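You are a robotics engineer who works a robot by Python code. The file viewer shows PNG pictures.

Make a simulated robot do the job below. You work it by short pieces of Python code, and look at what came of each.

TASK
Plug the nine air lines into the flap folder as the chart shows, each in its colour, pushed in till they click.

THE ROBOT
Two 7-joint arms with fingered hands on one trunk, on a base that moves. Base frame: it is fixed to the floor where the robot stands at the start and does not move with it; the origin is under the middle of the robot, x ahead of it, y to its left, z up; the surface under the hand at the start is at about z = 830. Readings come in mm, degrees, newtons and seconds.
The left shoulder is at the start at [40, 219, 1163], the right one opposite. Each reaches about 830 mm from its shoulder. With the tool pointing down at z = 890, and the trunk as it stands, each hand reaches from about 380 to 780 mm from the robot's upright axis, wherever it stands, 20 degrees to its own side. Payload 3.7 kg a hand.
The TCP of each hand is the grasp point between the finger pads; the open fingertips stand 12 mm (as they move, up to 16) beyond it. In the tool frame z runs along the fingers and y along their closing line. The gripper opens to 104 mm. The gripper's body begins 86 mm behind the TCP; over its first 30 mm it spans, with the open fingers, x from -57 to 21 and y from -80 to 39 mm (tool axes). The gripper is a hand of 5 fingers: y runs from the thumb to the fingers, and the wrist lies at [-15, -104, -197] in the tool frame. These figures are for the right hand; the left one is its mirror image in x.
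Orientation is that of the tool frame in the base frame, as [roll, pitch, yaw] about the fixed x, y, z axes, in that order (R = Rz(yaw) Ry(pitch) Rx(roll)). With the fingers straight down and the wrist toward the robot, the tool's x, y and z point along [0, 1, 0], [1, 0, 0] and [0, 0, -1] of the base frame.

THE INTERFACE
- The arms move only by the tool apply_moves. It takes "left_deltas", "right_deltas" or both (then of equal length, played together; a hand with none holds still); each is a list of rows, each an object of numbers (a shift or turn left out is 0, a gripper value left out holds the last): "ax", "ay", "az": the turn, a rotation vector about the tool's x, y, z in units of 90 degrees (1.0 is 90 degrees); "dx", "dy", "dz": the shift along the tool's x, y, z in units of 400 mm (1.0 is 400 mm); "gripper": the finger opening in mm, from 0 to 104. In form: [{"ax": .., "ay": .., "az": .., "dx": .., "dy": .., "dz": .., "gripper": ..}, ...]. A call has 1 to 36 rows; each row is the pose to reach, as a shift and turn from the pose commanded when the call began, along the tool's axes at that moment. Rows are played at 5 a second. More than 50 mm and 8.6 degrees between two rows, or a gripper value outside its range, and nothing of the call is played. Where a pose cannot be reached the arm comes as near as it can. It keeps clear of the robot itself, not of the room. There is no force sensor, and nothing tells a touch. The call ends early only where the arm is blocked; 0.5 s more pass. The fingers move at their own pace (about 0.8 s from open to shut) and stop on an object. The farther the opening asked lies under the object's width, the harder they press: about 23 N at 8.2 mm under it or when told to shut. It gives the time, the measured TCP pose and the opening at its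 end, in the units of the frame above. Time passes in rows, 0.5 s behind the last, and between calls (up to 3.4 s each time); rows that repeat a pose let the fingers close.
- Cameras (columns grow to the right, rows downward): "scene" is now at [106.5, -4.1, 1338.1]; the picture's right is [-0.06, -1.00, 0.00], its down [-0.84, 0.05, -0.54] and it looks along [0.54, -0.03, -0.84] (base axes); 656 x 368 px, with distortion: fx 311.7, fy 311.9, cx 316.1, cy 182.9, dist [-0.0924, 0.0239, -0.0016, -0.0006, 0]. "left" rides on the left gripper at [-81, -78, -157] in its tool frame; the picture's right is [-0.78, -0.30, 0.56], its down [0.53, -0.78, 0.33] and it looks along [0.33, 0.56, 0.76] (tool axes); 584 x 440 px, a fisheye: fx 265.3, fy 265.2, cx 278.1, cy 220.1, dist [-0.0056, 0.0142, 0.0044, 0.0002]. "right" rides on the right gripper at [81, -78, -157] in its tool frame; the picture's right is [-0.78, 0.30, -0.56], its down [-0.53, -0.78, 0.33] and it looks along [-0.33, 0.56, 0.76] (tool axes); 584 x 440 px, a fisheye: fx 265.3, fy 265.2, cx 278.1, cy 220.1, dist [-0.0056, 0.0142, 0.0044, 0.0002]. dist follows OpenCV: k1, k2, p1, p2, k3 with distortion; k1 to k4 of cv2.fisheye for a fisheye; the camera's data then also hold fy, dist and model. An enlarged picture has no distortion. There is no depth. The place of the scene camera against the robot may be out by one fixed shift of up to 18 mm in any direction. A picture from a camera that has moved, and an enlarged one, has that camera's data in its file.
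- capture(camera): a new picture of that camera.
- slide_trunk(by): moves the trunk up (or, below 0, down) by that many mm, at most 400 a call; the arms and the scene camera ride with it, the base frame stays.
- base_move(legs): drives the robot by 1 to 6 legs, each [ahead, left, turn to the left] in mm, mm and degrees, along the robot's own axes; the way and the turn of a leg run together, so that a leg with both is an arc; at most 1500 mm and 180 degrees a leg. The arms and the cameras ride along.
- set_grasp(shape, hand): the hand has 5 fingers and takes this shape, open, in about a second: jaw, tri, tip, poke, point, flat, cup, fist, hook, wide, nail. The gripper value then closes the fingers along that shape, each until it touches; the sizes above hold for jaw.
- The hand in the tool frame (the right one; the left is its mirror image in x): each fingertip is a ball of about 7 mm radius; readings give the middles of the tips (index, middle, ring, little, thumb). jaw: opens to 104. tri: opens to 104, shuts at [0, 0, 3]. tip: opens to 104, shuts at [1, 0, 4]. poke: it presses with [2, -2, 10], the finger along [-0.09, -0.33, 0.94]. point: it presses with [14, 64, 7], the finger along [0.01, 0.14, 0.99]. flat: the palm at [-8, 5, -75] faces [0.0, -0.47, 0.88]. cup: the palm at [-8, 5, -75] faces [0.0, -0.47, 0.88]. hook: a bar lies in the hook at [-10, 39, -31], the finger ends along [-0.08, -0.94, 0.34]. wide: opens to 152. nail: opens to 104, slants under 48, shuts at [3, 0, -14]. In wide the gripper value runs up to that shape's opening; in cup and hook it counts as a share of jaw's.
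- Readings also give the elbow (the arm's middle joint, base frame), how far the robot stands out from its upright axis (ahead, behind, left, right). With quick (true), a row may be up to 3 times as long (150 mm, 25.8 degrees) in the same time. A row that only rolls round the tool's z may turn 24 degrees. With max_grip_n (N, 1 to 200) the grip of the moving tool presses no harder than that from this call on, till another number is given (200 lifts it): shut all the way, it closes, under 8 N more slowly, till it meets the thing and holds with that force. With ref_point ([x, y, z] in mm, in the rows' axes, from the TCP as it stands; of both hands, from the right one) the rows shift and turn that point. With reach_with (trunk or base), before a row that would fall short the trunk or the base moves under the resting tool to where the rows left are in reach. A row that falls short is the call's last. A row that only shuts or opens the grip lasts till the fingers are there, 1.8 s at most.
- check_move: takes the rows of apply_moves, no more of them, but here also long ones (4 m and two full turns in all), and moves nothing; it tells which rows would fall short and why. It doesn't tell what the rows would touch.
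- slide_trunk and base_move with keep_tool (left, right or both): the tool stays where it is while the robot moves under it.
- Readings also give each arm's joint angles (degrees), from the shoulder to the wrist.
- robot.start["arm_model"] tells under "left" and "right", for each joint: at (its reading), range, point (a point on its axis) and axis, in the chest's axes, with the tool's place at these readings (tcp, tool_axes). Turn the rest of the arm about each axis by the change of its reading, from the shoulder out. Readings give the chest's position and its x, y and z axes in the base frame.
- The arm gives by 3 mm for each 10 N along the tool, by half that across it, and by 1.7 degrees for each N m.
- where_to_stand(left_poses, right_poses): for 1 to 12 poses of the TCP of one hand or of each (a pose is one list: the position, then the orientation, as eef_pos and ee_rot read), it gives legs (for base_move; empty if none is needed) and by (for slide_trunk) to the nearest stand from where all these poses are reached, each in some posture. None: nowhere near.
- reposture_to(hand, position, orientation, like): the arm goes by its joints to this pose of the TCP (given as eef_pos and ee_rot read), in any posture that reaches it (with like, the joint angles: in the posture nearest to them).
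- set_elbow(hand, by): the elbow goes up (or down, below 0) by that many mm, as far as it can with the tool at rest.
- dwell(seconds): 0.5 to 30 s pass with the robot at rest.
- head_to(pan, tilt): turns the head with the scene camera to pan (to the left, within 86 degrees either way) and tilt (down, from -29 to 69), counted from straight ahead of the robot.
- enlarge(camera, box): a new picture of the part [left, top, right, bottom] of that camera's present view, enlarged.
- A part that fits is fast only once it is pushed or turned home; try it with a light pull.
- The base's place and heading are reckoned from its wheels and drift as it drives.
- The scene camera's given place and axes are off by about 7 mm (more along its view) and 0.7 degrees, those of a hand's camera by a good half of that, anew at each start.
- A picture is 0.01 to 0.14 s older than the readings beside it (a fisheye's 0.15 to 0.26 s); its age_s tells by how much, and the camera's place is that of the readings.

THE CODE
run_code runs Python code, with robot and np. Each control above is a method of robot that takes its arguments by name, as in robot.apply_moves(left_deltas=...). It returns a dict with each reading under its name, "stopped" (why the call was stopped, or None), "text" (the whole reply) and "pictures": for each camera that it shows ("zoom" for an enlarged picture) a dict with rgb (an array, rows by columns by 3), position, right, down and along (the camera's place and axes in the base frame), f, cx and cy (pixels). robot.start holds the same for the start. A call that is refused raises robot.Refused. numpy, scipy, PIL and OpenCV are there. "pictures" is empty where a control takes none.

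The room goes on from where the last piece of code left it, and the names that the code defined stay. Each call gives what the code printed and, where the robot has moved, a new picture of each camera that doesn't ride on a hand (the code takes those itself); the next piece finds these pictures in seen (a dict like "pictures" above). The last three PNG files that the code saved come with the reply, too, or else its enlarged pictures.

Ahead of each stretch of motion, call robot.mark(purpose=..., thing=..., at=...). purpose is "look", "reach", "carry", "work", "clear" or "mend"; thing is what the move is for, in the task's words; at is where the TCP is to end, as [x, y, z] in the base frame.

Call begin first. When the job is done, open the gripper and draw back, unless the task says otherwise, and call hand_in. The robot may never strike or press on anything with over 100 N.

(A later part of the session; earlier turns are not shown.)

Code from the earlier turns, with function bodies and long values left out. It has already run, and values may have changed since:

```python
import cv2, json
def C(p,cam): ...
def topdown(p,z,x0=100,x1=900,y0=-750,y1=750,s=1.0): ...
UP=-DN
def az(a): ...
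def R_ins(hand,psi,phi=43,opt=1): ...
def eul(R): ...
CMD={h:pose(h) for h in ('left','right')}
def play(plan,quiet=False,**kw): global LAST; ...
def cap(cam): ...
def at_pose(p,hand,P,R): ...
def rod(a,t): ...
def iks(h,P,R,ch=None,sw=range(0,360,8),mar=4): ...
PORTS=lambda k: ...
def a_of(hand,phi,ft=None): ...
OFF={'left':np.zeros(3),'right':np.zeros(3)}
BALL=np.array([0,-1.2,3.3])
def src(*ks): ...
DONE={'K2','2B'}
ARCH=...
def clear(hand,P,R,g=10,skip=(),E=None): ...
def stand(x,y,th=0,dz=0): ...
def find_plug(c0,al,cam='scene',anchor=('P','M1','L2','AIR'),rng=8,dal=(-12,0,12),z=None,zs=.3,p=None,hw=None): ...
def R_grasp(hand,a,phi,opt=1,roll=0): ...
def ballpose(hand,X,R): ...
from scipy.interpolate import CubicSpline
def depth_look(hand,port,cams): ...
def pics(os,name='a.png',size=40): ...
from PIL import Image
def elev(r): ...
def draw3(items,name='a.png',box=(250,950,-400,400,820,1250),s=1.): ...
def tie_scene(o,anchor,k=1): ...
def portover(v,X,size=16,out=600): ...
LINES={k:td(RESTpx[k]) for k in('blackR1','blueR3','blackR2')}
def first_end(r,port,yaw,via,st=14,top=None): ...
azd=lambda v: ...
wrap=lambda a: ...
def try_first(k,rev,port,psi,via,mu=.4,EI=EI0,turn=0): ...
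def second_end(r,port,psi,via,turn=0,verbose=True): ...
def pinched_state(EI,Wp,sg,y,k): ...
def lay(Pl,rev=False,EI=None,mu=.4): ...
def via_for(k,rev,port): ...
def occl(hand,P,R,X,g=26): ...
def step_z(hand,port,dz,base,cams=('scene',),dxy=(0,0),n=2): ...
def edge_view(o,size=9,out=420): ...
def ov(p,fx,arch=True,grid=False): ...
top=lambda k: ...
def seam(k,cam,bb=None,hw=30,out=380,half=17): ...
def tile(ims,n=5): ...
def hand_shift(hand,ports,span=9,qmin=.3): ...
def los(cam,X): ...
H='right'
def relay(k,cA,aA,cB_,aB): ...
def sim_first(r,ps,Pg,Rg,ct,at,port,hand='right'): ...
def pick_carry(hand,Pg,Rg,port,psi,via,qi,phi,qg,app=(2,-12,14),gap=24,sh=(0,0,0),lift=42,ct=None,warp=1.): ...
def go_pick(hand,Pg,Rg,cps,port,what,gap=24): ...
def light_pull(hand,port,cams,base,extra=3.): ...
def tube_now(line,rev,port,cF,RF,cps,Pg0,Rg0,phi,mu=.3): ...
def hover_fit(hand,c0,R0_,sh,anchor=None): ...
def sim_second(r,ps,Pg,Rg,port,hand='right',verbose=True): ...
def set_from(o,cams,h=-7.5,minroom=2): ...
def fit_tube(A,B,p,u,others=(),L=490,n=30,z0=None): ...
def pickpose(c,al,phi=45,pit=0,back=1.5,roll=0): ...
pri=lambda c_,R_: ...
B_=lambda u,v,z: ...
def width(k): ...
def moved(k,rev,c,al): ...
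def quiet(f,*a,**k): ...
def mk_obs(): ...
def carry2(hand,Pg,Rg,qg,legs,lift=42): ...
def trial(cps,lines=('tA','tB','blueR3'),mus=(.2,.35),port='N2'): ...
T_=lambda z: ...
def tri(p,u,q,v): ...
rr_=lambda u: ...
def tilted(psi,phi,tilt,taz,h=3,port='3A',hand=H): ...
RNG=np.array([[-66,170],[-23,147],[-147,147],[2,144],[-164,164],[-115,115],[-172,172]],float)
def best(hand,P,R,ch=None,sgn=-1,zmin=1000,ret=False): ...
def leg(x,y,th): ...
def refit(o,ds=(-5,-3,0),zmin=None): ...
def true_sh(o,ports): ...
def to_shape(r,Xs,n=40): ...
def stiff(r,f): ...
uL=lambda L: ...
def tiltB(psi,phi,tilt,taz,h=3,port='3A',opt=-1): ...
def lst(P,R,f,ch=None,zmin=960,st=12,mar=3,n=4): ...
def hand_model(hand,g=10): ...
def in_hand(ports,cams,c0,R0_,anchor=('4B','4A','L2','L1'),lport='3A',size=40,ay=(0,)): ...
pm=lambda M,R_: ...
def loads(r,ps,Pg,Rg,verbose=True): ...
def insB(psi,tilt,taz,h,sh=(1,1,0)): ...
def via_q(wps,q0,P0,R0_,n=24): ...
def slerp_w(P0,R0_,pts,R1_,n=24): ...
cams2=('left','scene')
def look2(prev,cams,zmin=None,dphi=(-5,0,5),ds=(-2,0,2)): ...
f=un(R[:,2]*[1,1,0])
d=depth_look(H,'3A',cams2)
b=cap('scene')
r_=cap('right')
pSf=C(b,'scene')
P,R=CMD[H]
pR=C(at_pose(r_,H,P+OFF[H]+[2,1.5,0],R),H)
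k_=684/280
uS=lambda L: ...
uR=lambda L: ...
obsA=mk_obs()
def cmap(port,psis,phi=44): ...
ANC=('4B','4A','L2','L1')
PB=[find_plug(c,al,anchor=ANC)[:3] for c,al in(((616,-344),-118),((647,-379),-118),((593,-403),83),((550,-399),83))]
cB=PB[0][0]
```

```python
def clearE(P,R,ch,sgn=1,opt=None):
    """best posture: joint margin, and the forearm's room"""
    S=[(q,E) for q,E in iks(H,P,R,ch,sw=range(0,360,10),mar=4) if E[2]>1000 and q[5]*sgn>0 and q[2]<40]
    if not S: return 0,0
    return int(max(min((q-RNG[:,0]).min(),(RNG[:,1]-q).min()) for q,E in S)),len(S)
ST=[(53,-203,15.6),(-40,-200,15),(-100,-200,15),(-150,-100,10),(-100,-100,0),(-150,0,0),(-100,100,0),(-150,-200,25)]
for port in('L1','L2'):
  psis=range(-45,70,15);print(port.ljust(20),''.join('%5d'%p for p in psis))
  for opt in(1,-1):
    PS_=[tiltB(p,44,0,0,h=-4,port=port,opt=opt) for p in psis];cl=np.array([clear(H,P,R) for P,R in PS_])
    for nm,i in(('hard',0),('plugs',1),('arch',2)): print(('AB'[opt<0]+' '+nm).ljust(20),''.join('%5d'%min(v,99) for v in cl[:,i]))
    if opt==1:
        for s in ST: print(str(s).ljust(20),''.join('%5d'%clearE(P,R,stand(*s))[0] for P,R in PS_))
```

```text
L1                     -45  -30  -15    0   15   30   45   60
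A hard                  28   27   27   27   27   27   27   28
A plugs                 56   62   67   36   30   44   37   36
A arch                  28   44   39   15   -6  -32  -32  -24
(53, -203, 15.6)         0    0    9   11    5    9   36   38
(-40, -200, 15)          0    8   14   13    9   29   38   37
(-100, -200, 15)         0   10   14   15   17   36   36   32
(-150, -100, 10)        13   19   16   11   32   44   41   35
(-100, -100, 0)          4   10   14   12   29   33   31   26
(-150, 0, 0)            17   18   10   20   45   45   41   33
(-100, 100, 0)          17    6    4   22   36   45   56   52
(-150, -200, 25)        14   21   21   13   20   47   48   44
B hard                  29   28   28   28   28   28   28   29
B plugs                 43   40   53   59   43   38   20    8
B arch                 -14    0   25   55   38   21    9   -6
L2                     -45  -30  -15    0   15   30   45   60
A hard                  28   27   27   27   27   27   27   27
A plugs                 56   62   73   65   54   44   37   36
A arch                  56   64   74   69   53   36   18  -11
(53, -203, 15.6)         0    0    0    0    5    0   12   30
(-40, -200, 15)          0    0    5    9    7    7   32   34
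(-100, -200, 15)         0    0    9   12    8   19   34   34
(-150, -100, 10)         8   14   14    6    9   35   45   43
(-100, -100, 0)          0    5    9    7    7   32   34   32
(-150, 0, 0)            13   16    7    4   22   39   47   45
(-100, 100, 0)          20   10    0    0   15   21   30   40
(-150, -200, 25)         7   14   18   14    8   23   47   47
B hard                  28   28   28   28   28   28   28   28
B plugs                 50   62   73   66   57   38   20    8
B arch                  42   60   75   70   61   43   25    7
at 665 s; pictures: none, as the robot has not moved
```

```python
px=lambda L:np.array([(850-y*.6,-100-x*.6) for x,y in L])
def fit_line(k,cA,aA,cB_,aB):
    """move a stored trace rigidly onto two measured plugs"""
    Pl=LINES[k];A=np.array([Pl[0],Pl[-1],Pl[1],Pl[-2]]);tA,tB=(cA-aA*22.8)[:2],(cB_-aB*22.8)[:2];l1,l2=np.linalg.norm(Pl[1]-Pl[0]),np.linalg.norm(Pl[-2]-Pl[-1]);print(k,'ends were',Pl[[0,-1]].round(),'are',tA.round(),tB.round())
    Pl=Pl+((tA-Pl[0])+(tB-Pl[-1]))/2;Pl[0],Pl[-1]=tA,tB;LINES[k]=Pl
fit_line('blueR2',PB[1][0],PB[1][1][:,0],PB[0][0],PB[0][1][:,0]);fit_line('blackR1',PB[2][0],PB[2][1][:,0],PB[3][0],PB[3][1][:,0])
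def drag(r,pts,als,z=833):
    r=r.copy();a00=azd(-r.R0[:,0]);R00=r.R0.copy();tr=[];t=np.linspace(0,1,len(pts));tt=np.linspace(0,1,30);PX=CubicSpline(t,np.array(pts,float),bc_type='natural')(tt);AL=np.interp(tt,t,als)
    for p,al in zip(PX,AL): r.step(np.r_[p,z]-az(al)*22.8,rod(UP,np.radians(al-a00))@R00,n=3);tr.append(r.X[25].copy())
    r.step(np.r_[p,830.1]-az(al)*22.8,r.R0,n=10);return r,np.array(tr)
it=[];RD={}
for mu in(.2,.35):
    r0=lay(LINES['blueR2'],True,None,mu);r0.obs=obsA;a00=azd(-r0.R0[:,0])
    for nm,pts,als in(('near',[(604,-348),(575,-335),(535,-326),(500,-324)],[a00,-150,-175,-182]),('far',[(604,-348),(560,-332),(490,-326),(430,-330)],[a00,-155,-178,-180])):
        r,tr=drag(r0,pts,als);RD[nm,mu]=r;print(nm,mu,r.X[25].round(),elev(r),'apex',r.X[12].round());it+=[(r.X,(0,100,255) if nm=='near' else (0,180,100),2),(tr,(255,0,0),1)]
        for psi in(5,25):
            q=r.copy();X=PORTS('4A');c_=np.r_[pts[-1],830.];pull=first_end(q,'4A',psi,[(c_+X)/2*[1,1,0]+[-15,-15,925]]);print('     4A psi',psi,'hinge %d side %d'%(pull@az(psi)/1000,pull@az(psi+90)/1000),'far',q.X[25].round(),elev(q),'apex',q.X[12].round());it.append((q.X,(150,0,200),1))
for c_,al in(((500,-324),-182),((430,-330),-180)):
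    P_,R_=pickpose(np.r_[c_,830],al);print(c_,np.round(clear(H,P_,R_,22)),lst(P_,R_,lambda q:q[5]>0,n=3,zmin=1000))
it+=[(np.array([[171+4,-218-2,830],[579+5,-306-3,830.],[620,-150,830]]),(0,0,0),1),(np.c_[LINES['blackR1'],np.full(len(LINES['blackR1']),830)],(0,0,0),2)]+[(np.array([p[0]-p[1][:,0]*23,p[0]+p[1][:,0]*27]),(0,0,0),8) for p in PB[2:]]
draw3(it,box=(300,850,-600,-50,820,1100),s=1.5)
```

```text
blueR2 ends were [[ 655. -360.]
 [ 624. -324.]] are [ 652. -355.] [ 617. -330.]
blackR1 ends were [[ 591. -425.]
 [ 546. -421.]] are [ 584. -426.] [ 541. -419.]
near 0.2 [ 566. -448.  826.] az -136 pitch -1 apex [ 750. -276.  826.]
     4A psi 5 hinge 44 side -14 far [ 467. -323.  828.] az -161 pitch 7 apex [ 706. -269.  895.]
     4A psi 25 hinge 45 side -12 far [ 514. -337.  828.] az -140 pitch 7 apex [ 717. -199.  895.]
far 0.2 [ 522. -487.  826.] az -126 pitch -1 apex [ 683. -292.  826.]
     4A psi 5 hinge 45 side -11 far [ 504. -356.  828.] az -142 pitch 7 apex [ 715. -229.  894.]
     4A psi 25 hinge 45 side -13 far [ 543. -351.  828.] az -127 pitch 7 apex [ 714. -175.  894.]
near 0.35 [ 600. -445.  826.] az -124 pitch -1 apex [ 735. -234.  826.]
     4A psi 5 hinge 45 side 7 far [ 567. -324.  828.] az -123 pitch 10 apex [ 711. -134.  913.]
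     4A psi 25 hinge 43 side 5 far [ 583. -305.  828.] az -113 pitch 10 apex [690. -92. 914.]
far 0.35 [ 581. -485.  826.] az -108 pitch -1 apex [ 670. -248.  830.]
     4A psi 5 hinge 45 side 6 far [ 571. -326.  828.] az -121 pitch 10 apex [ 710. -131.  912.]
     4A psi 25 hinge 43 side 7 far [ 599. -302.  828.] az -105 pitch 10 apex [678. -77. 914.]
(500, -324) [  6. 137. 150.   0.] [43, 39, -41, 61, -74, 101, 134] z1000 [72, 46, -103, 61, -33, 81, 120] z1102 [88, -2, 137, 61, 77, 103, 70] z1149
(430, -330) [  6. 145. 145.   0.] [38, 52, -51, 82, -63, 89, 138] z1020 [76, 56, -111, 82, -34, 71, 122] z1122 [91, -10, 136, 82, 76, 100, 54] z1166
at 665 s; pictures: a.png
```

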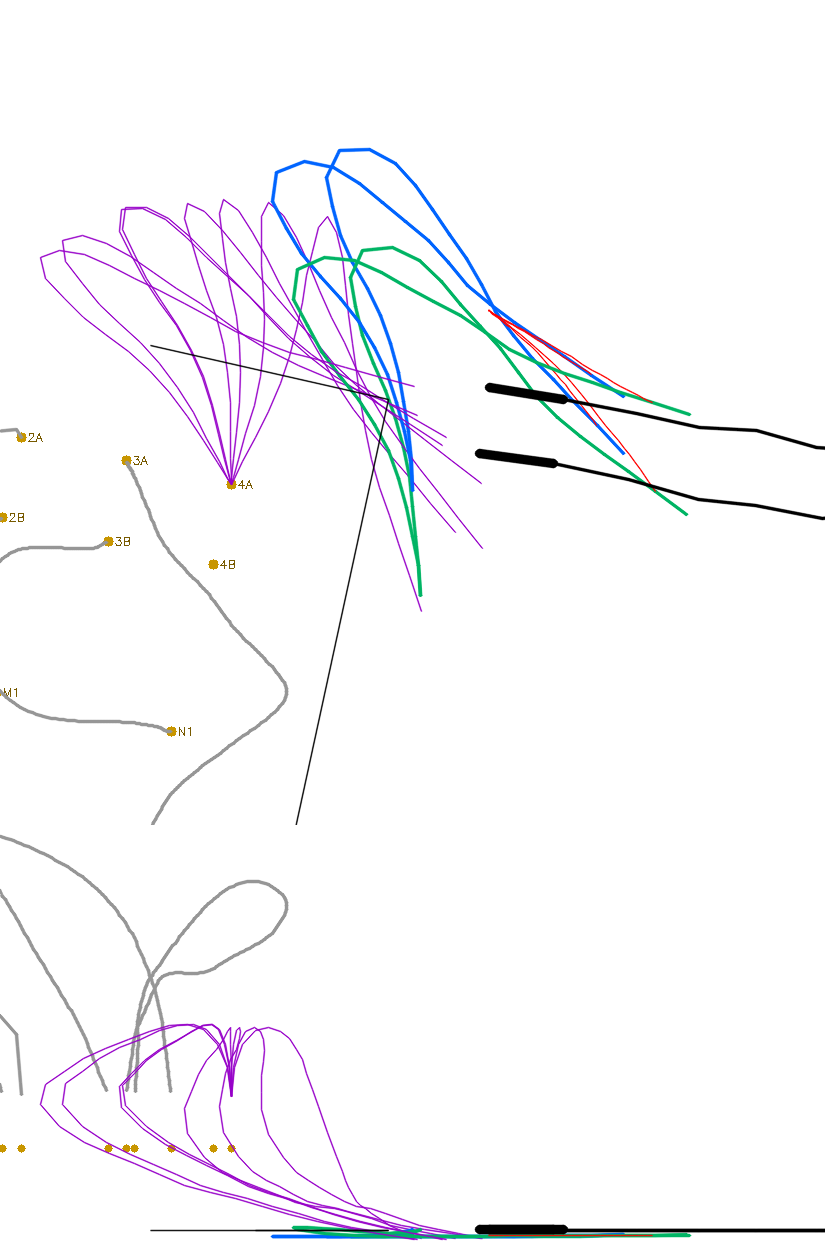

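```python
s=cap('scene')
from PIL import Image
Image.fromarray(s['rgb']).resize((1312,736),Image.LANCZOS).save('/tmp/s.png')
print(PB); print({k:(np.round(v[0]),np.round(v[-1])) for k,v in LINES.items()})
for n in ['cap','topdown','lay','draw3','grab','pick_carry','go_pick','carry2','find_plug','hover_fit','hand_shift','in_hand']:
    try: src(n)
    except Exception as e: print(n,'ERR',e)
```

```text
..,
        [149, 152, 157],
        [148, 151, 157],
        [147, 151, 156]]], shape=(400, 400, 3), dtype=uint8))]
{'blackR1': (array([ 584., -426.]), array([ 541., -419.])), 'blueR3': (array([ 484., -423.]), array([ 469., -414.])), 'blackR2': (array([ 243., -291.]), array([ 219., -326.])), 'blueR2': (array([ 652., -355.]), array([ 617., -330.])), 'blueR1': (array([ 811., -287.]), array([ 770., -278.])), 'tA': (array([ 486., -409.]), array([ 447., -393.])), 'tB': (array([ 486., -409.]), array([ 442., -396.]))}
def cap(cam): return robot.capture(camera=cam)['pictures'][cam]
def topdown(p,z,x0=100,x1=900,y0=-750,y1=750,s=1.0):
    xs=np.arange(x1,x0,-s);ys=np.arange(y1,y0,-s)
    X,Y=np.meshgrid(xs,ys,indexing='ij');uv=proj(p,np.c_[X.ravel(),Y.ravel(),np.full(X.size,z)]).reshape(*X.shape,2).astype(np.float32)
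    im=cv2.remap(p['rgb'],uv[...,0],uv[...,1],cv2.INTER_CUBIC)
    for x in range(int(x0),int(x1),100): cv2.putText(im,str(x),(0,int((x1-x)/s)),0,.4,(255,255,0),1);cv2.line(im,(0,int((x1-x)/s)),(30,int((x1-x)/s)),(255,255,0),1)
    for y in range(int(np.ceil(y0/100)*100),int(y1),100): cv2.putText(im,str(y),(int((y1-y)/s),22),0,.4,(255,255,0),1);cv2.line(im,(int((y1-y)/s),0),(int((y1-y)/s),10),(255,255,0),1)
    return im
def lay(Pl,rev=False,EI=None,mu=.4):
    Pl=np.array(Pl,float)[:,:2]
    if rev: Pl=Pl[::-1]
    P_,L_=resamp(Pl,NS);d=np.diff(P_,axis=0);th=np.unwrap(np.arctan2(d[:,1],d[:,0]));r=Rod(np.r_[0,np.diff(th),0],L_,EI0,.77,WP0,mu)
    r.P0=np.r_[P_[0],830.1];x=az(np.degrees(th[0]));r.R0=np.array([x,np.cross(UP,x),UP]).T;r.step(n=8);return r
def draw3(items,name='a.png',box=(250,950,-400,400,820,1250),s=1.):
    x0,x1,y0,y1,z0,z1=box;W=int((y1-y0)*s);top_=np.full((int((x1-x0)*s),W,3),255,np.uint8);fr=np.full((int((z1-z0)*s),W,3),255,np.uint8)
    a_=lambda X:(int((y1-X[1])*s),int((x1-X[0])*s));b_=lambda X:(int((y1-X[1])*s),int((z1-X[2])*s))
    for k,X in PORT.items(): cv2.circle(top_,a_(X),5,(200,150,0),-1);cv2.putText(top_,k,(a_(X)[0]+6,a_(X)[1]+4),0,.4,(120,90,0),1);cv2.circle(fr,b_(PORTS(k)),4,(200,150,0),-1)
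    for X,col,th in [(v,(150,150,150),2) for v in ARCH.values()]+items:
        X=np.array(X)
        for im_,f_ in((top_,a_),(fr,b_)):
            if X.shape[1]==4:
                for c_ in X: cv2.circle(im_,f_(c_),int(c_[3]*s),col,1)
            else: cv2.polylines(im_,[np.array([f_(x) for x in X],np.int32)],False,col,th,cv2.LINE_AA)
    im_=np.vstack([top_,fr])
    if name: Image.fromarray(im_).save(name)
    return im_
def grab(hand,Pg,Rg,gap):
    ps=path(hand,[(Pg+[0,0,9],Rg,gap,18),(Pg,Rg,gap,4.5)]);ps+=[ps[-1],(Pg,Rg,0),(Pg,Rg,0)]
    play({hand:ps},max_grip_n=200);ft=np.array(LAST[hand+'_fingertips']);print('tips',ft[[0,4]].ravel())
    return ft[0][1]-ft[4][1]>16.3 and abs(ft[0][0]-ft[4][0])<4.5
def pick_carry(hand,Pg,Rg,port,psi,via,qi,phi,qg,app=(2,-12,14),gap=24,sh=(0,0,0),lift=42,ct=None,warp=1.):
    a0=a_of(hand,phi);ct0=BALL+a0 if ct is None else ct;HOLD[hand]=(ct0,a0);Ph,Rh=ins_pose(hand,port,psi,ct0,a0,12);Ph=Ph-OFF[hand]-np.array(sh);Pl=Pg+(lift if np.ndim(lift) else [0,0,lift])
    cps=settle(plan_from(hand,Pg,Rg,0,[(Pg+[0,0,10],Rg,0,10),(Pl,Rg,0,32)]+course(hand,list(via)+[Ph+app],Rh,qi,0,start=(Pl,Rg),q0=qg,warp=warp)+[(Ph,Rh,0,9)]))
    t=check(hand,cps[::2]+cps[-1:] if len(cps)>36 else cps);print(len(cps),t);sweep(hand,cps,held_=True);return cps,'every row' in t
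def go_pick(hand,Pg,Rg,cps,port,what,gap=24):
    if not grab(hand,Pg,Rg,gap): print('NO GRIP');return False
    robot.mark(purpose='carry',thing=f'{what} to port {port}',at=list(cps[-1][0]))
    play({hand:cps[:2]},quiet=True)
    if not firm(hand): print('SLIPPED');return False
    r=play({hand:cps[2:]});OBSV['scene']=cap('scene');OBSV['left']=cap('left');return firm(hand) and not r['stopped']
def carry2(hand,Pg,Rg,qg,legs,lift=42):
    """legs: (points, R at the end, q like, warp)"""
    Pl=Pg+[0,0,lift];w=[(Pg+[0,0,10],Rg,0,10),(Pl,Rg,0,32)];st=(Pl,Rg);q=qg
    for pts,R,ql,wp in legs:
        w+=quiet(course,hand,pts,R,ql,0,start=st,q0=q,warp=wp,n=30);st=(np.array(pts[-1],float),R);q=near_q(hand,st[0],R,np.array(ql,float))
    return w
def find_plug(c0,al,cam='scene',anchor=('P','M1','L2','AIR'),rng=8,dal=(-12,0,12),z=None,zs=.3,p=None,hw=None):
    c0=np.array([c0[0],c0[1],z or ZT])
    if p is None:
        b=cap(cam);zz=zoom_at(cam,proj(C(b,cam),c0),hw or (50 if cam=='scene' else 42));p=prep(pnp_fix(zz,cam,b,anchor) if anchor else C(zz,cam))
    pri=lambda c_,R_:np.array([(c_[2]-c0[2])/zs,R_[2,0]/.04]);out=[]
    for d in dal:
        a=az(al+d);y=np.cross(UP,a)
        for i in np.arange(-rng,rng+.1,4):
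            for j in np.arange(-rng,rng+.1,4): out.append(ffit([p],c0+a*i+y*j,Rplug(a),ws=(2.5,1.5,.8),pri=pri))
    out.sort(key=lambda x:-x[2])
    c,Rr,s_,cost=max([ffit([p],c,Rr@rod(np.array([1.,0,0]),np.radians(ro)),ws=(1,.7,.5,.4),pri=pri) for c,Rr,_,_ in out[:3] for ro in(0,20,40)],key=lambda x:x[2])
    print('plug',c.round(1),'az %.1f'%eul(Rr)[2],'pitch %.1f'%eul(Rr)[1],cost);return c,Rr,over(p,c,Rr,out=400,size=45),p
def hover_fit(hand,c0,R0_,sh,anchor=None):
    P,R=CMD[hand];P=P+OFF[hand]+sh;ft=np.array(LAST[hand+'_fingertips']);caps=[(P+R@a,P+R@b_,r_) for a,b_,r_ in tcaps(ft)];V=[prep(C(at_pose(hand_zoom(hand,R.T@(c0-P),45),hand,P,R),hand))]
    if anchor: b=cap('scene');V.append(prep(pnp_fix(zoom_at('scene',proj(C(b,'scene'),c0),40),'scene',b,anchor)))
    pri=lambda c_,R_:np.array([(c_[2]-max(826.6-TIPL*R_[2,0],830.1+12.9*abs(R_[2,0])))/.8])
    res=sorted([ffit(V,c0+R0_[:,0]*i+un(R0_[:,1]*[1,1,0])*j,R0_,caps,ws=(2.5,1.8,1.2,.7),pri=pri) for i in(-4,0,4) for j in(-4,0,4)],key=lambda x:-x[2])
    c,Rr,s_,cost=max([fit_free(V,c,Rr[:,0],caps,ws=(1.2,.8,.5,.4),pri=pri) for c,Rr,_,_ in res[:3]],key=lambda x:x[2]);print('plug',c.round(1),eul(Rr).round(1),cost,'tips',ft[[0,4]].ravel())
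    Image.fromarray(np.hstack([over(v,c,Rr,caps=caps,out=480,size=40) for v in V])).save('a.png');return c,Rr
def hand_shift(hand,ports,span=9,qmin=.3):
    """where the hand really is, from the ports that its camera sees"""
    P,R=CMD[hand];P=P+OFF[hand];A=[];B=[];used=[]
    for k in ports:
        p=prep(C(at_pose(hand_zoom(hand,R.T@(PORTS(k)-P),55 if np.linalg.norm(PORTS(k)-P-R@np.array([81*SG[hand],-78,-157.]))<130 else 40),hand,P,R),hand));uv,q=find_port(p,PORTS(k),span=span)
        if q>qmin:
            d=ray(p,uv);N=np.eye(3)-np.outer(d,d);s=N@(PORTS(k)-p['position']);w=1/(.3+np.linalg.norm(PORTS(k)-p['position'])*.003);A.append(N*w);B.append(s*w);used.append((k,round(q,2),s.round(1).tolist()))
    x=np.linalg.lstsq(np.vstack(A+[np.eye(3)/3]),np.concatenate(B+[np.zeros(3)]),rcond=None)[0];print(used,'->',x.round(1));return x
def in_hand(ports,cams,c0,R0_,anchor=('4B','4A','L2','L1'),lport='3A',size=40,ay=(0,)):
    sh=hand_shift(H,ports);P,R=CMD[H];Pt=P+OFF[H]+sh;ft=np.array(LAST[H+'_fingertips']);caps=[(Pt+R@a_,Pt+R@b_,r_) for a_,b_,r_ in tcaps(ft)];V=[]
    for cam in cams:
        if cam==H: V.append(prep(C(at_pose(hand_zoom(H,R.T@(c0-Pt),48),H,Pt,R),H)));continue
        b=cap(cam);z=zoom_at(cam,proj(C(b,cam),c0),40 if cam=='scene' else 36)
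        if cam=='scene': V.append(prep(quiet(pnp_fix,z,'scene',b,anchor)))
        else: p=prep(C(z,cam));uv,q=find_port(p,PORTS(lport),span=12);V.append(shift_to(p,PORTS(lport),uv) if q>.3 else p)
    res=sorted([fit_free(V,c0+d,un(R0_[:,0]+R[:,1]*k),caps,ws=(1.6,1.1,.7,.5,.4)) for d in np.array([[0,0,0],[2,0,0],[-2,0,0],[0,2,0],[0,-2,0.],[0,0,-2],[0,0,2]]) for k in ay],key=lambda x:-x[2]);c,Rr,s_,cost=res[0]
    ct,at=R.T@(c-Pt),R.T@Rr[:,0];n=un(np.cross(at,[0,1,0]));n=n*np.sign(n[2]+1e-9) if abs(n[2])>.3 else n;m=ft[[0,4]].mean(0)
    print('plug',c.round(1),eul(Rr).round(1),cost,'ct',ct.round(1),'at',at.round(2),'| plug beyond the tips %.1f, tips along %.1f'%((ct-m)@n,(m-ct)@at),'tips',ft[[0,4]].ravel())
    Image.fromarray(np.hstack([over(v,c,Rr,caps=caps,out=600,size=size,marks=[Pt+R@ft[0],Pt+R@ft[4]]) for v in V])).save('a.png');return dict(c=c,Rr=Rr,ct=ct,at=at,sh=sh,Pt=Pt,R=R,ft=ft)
at 665 s; pictures: s.png
```

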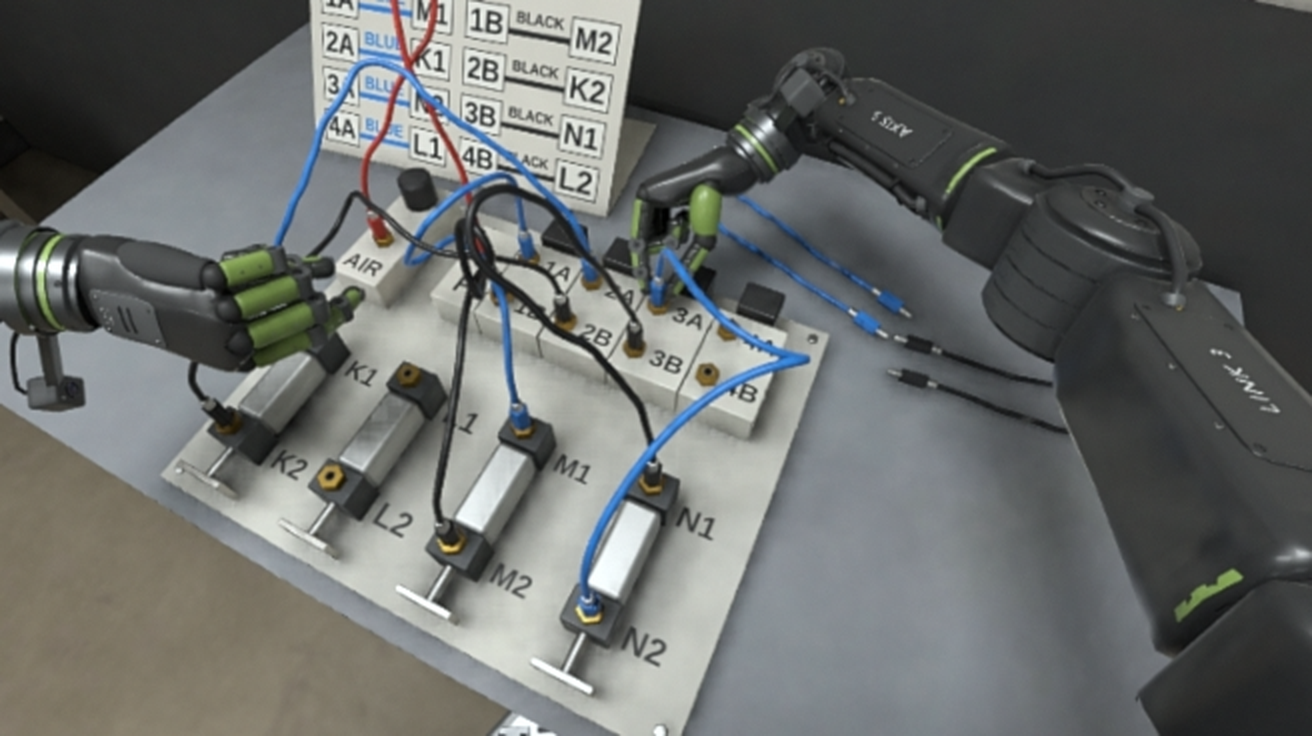

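```python
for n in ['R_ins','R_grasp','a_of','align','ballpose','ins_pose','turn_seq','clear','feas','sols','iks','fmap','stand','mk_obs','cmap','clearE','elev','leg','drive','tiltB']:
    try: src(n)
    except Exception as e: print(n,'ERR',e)
print(BALL,RNG,{k:np.round(v[0],1) if isinstance(v,tuple) else v for k,v in PB.items()} if isinstance(PB,dict) else len(PB))
print(eul(R_ins(H,0)),R_ins(H,0).round(2),a_of(H,45),R_grasp(H,az(180),45).round(2))
```

```text
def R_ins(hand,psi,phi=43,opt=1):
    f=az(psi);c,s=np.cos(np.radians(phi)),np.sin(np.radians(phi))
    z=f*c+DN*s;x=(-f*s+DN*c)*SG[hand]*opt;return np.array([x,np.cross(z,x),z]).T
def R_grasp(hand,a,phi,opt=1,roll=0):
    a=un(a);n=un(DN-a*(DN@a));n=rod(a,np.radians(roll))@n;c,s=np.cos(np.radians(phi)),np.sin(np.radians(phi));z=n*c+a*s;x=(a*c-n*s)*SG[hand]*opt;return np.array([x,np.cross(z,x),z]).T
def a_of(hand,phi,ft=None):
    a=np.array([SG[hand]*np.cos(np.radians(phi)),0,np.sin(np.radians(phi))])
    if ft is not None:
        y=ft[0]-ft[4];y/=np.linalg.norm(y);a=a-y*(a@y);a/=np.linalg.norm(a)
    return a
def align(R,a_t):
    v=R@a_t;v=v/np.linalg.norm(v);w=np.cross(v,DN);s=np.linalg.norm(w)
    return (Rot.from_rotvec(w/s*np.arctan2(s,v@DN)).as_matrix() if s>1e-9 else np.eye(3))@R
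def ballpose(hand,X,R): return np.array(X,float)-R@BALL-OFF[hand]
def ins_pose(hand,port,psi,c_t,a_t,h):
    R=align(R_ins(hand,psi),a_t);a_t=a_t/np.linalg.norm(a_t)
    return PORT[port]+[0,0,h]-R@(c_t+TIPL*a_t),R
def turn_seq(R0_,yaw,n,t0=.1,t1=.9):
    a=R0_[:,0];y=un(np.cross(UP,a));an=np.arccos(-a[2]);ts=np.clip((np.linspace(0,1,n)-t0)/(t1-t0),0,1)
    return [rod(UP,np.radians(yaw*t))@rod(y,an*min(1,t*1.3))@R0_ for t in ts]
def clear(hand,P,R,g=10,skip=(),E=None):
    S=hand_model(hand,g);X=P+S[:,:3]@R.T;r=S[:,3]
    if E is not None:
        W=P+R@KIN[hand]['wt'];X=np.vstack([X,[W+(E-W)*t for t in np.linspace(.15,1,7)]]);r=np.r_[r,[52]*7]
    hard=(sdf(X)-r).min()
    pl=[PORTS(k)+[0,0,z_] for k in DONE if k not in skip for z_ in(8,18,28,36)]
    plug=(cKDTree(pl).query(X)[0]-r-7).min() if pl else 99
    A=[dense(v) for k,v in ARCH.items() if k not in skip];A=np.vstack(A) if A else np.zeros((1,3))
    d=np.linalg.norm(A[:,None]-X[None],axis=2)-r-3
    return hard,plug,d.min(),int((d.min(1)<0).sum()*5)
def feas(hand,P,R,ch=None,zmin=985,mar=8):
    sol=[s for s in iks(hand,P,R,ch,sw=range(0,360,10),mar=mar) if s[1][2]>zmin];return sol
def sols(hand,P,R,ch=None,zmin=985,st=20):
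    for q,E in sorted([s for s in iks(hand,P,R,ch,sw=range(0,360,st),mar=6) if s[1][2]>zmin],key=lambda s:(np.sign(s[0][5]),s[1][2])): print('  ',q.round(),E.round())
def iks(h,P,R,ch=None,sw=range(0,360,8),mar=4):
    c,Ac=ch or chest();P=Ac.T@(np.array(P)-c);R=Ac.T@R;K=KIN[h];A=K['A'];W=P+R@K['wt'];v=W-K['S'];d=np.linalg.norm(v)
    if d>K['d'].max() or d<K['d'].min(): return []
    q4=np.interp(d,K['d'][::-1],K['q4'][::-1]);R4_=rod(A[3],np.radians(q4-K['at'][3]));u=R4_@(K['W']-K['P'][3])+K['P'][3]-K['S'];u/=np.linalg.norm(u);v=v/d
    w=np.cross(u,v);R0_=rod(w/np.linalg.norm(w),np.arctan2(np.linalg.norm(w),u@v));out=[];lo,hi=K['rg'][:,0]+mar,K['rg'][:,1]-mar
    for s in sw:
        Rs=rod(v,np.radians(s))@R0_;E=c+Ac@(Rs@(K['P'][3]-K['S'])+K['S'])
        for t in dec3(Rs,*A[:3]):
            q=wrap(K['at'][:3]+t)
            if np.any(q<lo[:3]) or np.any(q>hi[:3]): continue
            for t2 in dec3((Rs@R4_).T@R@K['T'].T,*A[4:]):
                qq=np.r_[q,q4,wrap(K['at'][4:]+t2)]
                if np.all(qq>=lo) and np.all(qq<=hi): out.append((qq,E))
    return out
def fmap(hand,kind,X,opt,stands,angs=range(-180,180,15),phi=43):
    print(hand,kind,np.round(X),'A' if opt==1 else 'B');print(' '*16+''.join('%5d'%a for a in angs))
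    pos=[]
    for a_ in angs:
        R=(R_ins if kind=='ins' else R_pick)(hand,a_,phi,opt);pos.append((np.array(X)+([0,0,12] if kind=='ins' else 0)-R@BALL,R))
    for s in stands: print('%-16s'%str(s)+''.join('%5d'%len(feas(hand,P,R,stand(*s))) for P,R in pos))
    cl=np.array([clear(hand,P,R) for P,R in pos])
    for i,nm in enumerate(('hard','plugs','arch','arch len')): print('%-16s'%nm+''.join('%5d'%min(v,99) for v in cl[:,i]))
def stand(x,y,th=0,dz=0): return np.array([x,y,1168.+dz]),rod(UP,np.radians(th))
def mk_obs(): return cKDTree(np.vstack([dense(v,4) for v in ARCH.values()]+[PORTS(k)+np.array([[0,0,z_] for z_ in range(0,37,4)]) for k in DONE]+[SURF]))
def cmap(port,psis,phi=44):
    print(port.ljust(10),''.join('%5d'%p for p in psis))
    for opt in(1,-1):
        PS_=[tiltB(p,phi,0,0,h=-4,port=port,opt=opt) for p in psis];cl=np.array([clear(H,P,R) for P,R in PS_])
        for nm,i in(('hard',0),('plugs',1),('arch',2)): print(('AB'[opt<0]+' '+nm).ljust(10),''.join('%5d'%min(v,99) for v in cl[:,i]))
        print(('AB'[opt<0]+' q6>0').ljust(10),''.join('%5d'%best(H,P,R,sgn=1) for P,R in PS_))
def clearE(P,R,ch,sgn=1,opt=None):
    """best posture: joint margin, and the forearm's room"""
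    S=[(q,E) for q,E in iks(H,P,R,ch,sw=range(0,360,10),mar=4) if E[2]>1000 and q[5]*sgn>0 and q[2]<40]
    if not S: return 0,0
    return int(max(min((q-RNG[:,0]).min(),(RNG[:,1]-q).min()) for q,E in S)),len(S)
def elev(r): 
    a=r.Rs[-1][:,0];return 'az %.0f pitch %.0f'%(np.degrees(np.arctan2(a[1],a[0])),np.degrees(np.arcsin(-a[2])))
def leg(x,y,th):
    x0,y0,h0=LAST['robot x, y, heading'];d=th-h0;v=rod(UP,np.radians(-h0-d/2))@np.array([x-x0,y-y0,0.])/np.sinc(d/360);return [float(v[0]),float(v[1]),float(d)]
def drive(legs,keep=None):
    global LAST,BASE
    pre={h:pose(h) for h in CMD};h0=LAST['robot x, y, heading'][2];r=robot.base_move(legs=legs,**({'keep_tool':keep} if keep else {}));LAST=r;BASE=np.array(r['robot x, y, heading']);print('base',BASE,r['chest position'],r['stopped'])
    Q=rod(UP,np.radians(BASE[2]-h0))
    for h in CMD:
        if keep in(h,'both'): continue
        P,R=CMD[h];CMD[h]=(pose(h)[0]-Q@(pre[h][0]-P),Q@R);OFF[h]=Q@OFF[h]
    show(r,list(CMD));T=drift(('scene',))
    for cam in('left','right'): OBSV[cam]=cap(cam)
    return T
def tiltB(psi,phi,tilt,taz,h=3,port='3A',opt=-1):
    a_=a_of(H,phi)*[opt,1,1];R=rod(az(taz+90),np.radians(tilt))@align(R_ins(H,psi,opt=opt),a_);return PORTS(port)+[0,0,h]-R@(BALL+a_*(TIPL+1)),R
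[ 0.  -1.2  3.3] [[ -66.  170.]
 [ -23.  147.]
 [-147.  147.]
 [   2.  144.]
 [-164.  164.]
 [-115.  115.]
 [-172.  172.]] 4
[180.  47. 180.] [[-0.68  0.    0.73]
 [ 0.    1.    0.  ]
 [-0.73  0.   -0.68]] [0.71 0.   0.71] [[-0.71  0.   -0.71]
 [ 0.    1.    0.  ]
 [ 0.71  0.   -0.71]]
at 665 s; pictures: none, as the robot has not moved
```

```python
def pickp(c,al,phi,opt=1,back=1.5):
    a=az(al);R=R_grasp(H,a,phi,opt=opt);return ballpose(H,np.array(c,float)-a*back,R),R
def margin(P,R,ch,zmin=960):
    S=[(min((q-RNG[:,0]).min(),(RNG[:,1]-q).min()),q,E) for q,E in iks(H,P,R,ch,sw=range(0,360,10),mar=2) if E[2]>zmin]
    if not S: return 0,None,None
    return max(S,key=lambda s:s[0])
cb=np.array([604,-348.5,830.1])
phis=(0,10,20,25,30,35,40,45)
for opt in (1,-1):
    print('AB'[opt<0],' '*22,phis)
    for y in (-100,-203,-350):
        for th in (15,35,55,75):
            for dz in (-100,8):
                x=199+.218*y-95
                ch=stand(x,y,th,dz)
                print('%-24s'%str((round(x),y,th,dz)),[int(margin(*pickp(cb,-124,p,opt),ch)[0]) for p in phis])
```

```text
A                        (0, 10, 20, 25, 30, 35, 40, 45)
(82, -100, 15, -100)     [18, 15, 10, 7, 4, 0, 0, 0]
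(82, -100, 15, 8)        [25, 21, 15, 10, 5, 0, 0, 0]
(82, -100, 35, -100)     [30, 28, 22, 17, 16, 14, 12, 10]
(82, -100, 35, 8)        [31, 24, 20, 19, 17, 15, 12, 11]
(82, -100, 55, -100)     [32, 32, 30, 29, 28, 25, 23, 21]
(82, -100, 55, 8)        [37, 39, 38, 35, 32, 25, 19, 18]
(82, -100, 75, -100)     [26, 29, 30, 29, 30, 30, 29, 27]
(82, -100, 75, 8)        [35, 40, 41, 40, 39, 36, 34, 30]
(60, -203, 15, -100)     [22, 15, 7, 0, 0, 0, 0, 0]
(60, -203, 15, 8)        [28, 20, 8, 0, 0, 0, 0, 0]
(60, -203, 35, -100)     [23, 18, 13, 12, 10, 8, 5, 0]
(60, -203, 35, 8)        [31, 28, 22, 19, 15, 11, 7, 0]
(60, -203, 55, -100)     [32, 32, 29, 27, 24, 22, 18, 14]
(60, -203, 55, 8)        [43, 42, 33, 20, 18, 17, 13, 12]
(60, -203, 75, -100)     [25, 30, 28, 29, 28, 27, 26, 23]
(60, -203, 75, 8)        [36, 37, 38, 40, 37, 34, 30, 24]
(28, -350, 15, -100)     [18, 0, 0, 0, 0, 0, 0, 0]
(28, -350, 15, 8)        [0, 0, 0, 0, 0, 0, 0, 0]
(28, -350, 35, -100)     [28, 21, 12, 7, 0, 0, 0, 0]
(28, -350, 35, 8)        [35, 26, 16, 0, 0, 0, 0, 0]
(28, -350, 55, -100)     [38, 29, 17, 14, 12, 7, 4, 0]
(28, -350, 55, 8)        [38, 34, 24, 23, 17, 13, 8, 0]
(28, -350, 75, -100)     [31, 31, 30, 28, 25, 21, 17, 13]
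(28, -350, 75, 8)        [37, 42, 40, 35, 28, 17, 15, 12]
B                        (0, 10, 20, 25, 30, 35, 40, 45)
(82, -100, 15, -100)     [23, 23, 15, 17, 15, 11, 11, 11]
(82, -100, 15, 8)        [29, 29, 23, 20, 21, 18, 14, 15]
(82, -100, 35, -100)     [10, 13, 17, 20, 22, 22, 20, 19]
(82, -100, 35, 8)        [17, 20, 17, 19, 15, 12, 11, 11]
(82, -100, 55, -100)     [5, 6, 9, 11, 12, 15, 17, 19]
(82, -100, 55, 8)        [13, 14, 17, 19, 21, 23, 26, 29]
(82, -100, 75, -100)     [10, 9, 10, 11, 12, 13, 14, 16]
(82, -100, 75, 8)        [17, 17, 18, 19, 20, 22, 24, 26]
(60, -203, 15, -100)     [27, 21, 19, 15, 16, 15, 11, 10]
(60, -203, 15, 8)        [31, 26, 24, 21, 18, 18, 16, 12]
(60, -203, 35, -100)     [15, 21, 18, 14, 11, 9, 8, 6]
(60, -203, 35, 8)        [22, 23, 18, 14, 17, 14, 11, 12]
(60, -203, 55, -100)     [4, 9, 14, 16, 19, 22, 20, 20]
(60, -203, 55, 8)        [12, 16, 21, 24, 25, 16, 16, 16]
(60, -203, 75, -100)     [3, 5, 9, 11, 13, 15, 17, 20]
(60, -203, 75, 8)        [11, 13, 16, 19, 21, 24, 27, 30]
(28, -350, 15, -100)     [29, 23, 21, 17, 16, 14, 10, 7]
(28, -350, 15, 8)        [29, 28, 23, 23, 19, 15, 0, 0]
(28, -350, 35, -100)     [19, 20, 13, 15, 13, 9, 9, 7]
(28, -350, 35, 8)        [26, 23, 20, 17, 19, 15, 12, 13]
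(28, -350, 55, -100)     [18, 25, 20, 18, 17, 13, 9, 8]
(28, -350, 55, 8)        [20, 20, 14, 16, 15, 11, 11, 11]
(28, -350, 75, -100)     [9, 14, 21, 24, 26, 25, 24, 24]
(28, -350, 75, 8)        [16, 21, 28, 31, 34, 28, 24, 24]
at 665 s; pictures: none, as the robot has not moved
```

```python
obsA=mk_obs()
print(LINES['blueR2'].round().astype(int).tolist())
print(LINES['blackR1'].round().astype(int).tolist())
cmap('4A',range(0,181,15),phi=44);cmap('4A',range(0,181,15),phi=30);cmap('4A',range(0,181,15),phi=18)
RS={}
for psi in (20,40,56,75,95):
    for mu in (.4,.7):
        RS[psi,mu]=try_first('blueR2',1,'4A',psi,[np.array([570,-290,930.])],mu=mu)
draw3([(r.X,(0,0,255) if k[1]==.4 else (0,180,0),1) for k,r in RS.items()]+[(np.c_[LINES[k][:,:2],np.full(len(LINES[k]),830)],(0,0,0),2) for k in('blueR2','blackR1')],box=(200,900,-750,300,820,1200))
```

```text
[[652, -355], [657, -347], [664, -334], [671, -320], [679, -308], [687, -295], [696, -283], [707, -273], [717, -262], [726, -250], [735, -238], [744, -226], [753, -214], [760, -201], [767, -187], [768, -173], [764, -159], [752, -151], [739, -155], [727, -164], [715, -173], [705, -184], [697, -197], [689, -210], [682, -222], [674, -235], [665, -248], [657, -260], [649, -273], [640, -285], [633, -298], [626, -311], [617, -330]]
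[[584, -426], [575, -474], [565, -516], [563, -554], [551, -594], [549, -632], [530, -653], [509, -640], [504, -599], [513, -554], [517, -516], [531, -469], [541, -419]]
4A             0   15   30   45   60   75   90  105  120  135  150  165  180
A hard        27   27   28   28   27   27   27   27   27   27   28   27   26
A plugs       32   41   53   61   67   72   68   62   56   49   43   36   25
A arch       -11    0   13   19   24   30   38   46   55   53   46   36   24
A q6>0         6   16   23   32   42   49   38   24   13    3    0    0    0
B hard        28   28   29   29   27   27   27   27   27   28   29   28   24
B plugs       33   41   52   61   66   71   67   61   55   48   42   35   25
B arch       -33  -37  -47  -20   -4   28   47   65   58   52   45   35   23
B q6>0        13   13   12    9    0    0   10   25   22   20   27   31   33
4A             0   15   30   45   60   75   90  105  120  135  150  165  180
A hard        24   24   25   26   24   23   23   23   23   23   24   22   22
A plugs       29   42   55   63   69   74   71   65   59   52   45   38   25
A arch       -12   -4   11   23   31   41   52   63   63   56   49   41   28
A q6>0         0   11   20   30   41   52   38   22    6    0    0    0    0
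B hard        20   25   26   26   24   24   23   19   15   18   21   20    8
B plugs       13   11   31   64   69   74   70   64   58   51   44   36   25
B arch       -15  -37  -11   -6    0   30   63   68   62   55   48   40   27
B q6>0         7    7    6    0    0    7   15   31   32   26   32   34   16
4A             0   15   30   45   60   75   90  105  120  135  150  165  180
A hard        20   21   22   23   20   19   19   19   19   19   20   18   18
A plugs       29   43   57   64   71   76   73   67   61   53   46   39   26
A arch         7   10   20   30   41   53   66   71   65   58   50   43   30
A q6>0        12   15   21   31   43   53   34   16    0    0    0    0    0
B hard         6   12   21   23   21   20   16    8    6    8   11   10   -2
B plugs      -12  -14   17   58   71   76   72   66   60   52   45   38   25
B arch       -14  -22   -4  -11   13   49   76   70   64   57   50   42   30
B q6>0         3    0    0   14   15   19   26   37   37   31   31   24    0
blueR2  1 4A  psi   20 yaw  -43 mu 0.4 | hinge  44 side -15 | far plug [ 570 -355  828] az -118 pitch 7 apex [ 712 -156  897]
blueR2  1 4A  psi   20 yaw  -43 mu 0.7 | hinge  46 side  -7 | far plug [ 600 -344  828] az -108 pitch 8 apex [ 701 -122  900]
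blueR2  1 4A  psi   40 yaw  -23 mu 0.4 | hinge  42 side -20 | far plug [ 591 -336  828] az -109 pitch 8 apex [ 697 -116  898]
blueR2  1 4A  psi   40 yaw  -23 mu 0.7 | hinge  44 side -15 | far plug [ 610 -326  828] az -101 pitch 8 apex [685 -94 900]
blueR2  1 4A  psi   56 yaw   -7 mu 0.4 | hinge  39 side -23 | far plug [ 602 -319  828] az -102 pitch 8 apex [680 -88 899]
blueR2  1 4A  psi   56 yaw   -7 mu 0.7 | hinge  41 side -20 | far plug [ 615 -312  828] az -97 pitch 8 apex [669 -74 900]
blueR2  1 4A  psi   75 yaw   11 mu 0.4 | hinge  36 side -28 | far plug [ 608 -301  828] az -96 pitch 8 apex [656 -62 900]
blueR2  1 4A  psi   75 yaw   11 mu 0.7 | hinge  37 side -27 | far plug [ 616 -297  828] az -92 pitch 9 apex [649 -56 902]
blueR2  1 4A  psi   95 yaw   31 mu 0.4 | hinge  32 side -30 | far plug [ 609 -284  828] az -89 pitch 9 apex [629 -42 901]
blueR2  1 4A  psi   95 yaw   31 mu 0.7 | hinge  32 side -32 | far plug [ 612 -283  828] az -88 pitch 9 apex [626 -40 900]
at 665 s; pictures: a.png
```

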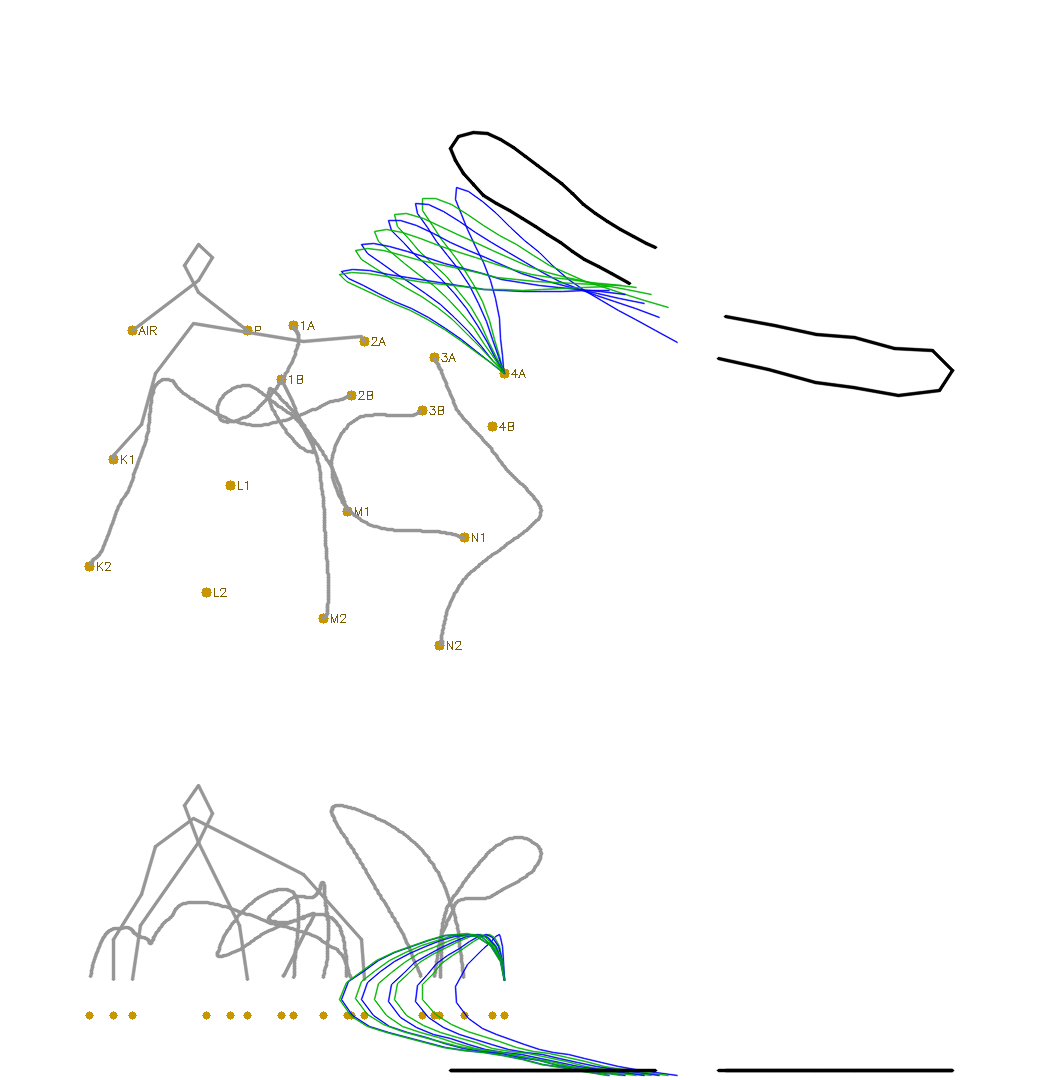

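```python
a=cap('right');b=cap('left')
Image.fromarray(np.hstack([a['rgb'],b['rgb']])).resize((1752,660),Image.LANCZOS).save('a.png')
print(robot.start['text'][:1500])
import glob,os
fs=sorted(glob.glob('*.png'),key=os.path.getmtime);print(len(fs),fs[-30:])
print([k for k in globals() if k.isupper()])
```

```text
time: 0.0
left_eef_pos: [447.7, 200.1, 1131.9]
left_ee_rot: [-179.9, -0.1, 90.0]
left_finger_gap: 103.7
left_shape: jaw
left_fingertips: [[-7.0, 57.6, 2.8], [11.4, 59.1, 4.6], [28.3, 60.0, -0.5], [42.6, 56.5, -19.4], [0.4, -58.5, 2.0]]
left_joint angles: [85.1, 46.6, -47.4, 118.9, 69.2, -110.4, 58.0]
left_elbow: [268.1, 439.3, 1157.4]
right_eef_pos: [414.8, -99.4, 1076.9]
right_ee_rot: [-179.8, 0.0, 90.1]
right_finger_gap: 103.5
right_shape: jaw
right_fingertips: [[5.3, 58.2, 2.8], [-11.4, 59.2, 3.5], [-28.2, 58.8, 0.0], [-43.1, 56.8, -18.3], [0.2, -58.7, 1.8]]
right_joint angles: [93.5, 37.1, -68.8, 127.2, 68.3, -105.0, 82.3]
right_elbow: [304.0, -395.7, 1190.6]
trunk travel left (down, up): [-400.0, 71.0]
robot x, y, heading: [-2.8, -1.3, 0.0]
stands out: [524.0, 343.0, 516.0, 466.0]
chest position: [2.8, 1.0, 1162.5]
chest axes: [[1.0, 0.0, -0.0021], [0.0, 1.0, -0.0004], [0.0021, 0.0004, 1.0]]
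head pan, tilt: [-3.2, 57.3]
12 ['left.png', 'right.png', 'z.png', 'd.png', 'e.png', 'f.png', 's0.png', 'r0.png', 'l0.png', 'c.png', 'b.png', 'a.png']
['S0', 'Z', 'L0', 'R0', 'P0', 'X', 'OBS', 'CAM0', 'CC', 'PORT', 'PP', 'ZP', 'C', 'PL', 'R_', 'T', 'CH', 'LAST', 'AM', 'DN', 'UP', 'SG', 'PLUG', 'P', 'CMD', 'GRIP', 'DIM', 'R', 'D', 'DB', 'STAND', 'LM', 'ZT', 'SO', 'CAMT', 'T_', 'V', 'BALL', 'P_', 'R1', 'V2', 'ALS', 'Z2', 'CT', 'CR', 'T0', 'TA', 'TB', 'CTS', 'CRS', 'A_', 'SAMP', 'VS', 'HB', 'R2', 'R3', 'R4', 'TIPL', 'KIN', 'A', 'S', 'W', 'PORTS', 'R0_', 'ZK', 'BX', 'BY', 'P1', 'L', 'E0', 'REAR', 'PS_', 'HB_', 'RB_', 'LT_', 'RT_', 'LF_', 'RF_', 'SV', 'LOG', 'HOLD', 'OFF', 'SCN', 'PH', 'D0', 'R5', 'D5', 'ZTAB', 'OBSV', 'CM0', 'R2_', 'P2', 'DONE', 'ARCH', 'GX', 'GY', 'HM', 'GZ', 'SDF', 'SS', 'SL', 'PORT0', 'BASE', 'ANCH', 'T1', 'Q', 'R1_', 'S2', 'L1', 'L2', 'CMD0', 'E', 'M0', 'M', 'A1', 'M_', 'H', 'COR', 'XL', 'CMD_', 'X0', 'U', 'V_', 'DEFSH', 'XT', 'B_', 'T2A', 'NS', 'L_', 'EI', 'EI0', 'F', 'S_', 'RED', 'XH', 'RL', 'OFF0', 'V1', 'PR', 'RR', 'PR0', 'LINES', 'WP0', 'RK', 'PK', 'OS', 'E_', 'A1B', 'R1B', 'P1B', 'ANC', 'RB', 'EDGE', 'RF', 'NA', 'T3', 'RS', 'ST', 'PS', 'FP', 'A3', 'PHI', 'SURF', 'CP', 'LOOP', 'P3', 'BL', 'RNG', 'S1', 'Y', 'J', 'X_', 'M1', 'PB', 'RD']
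at 665 s; pictures: a.png
```

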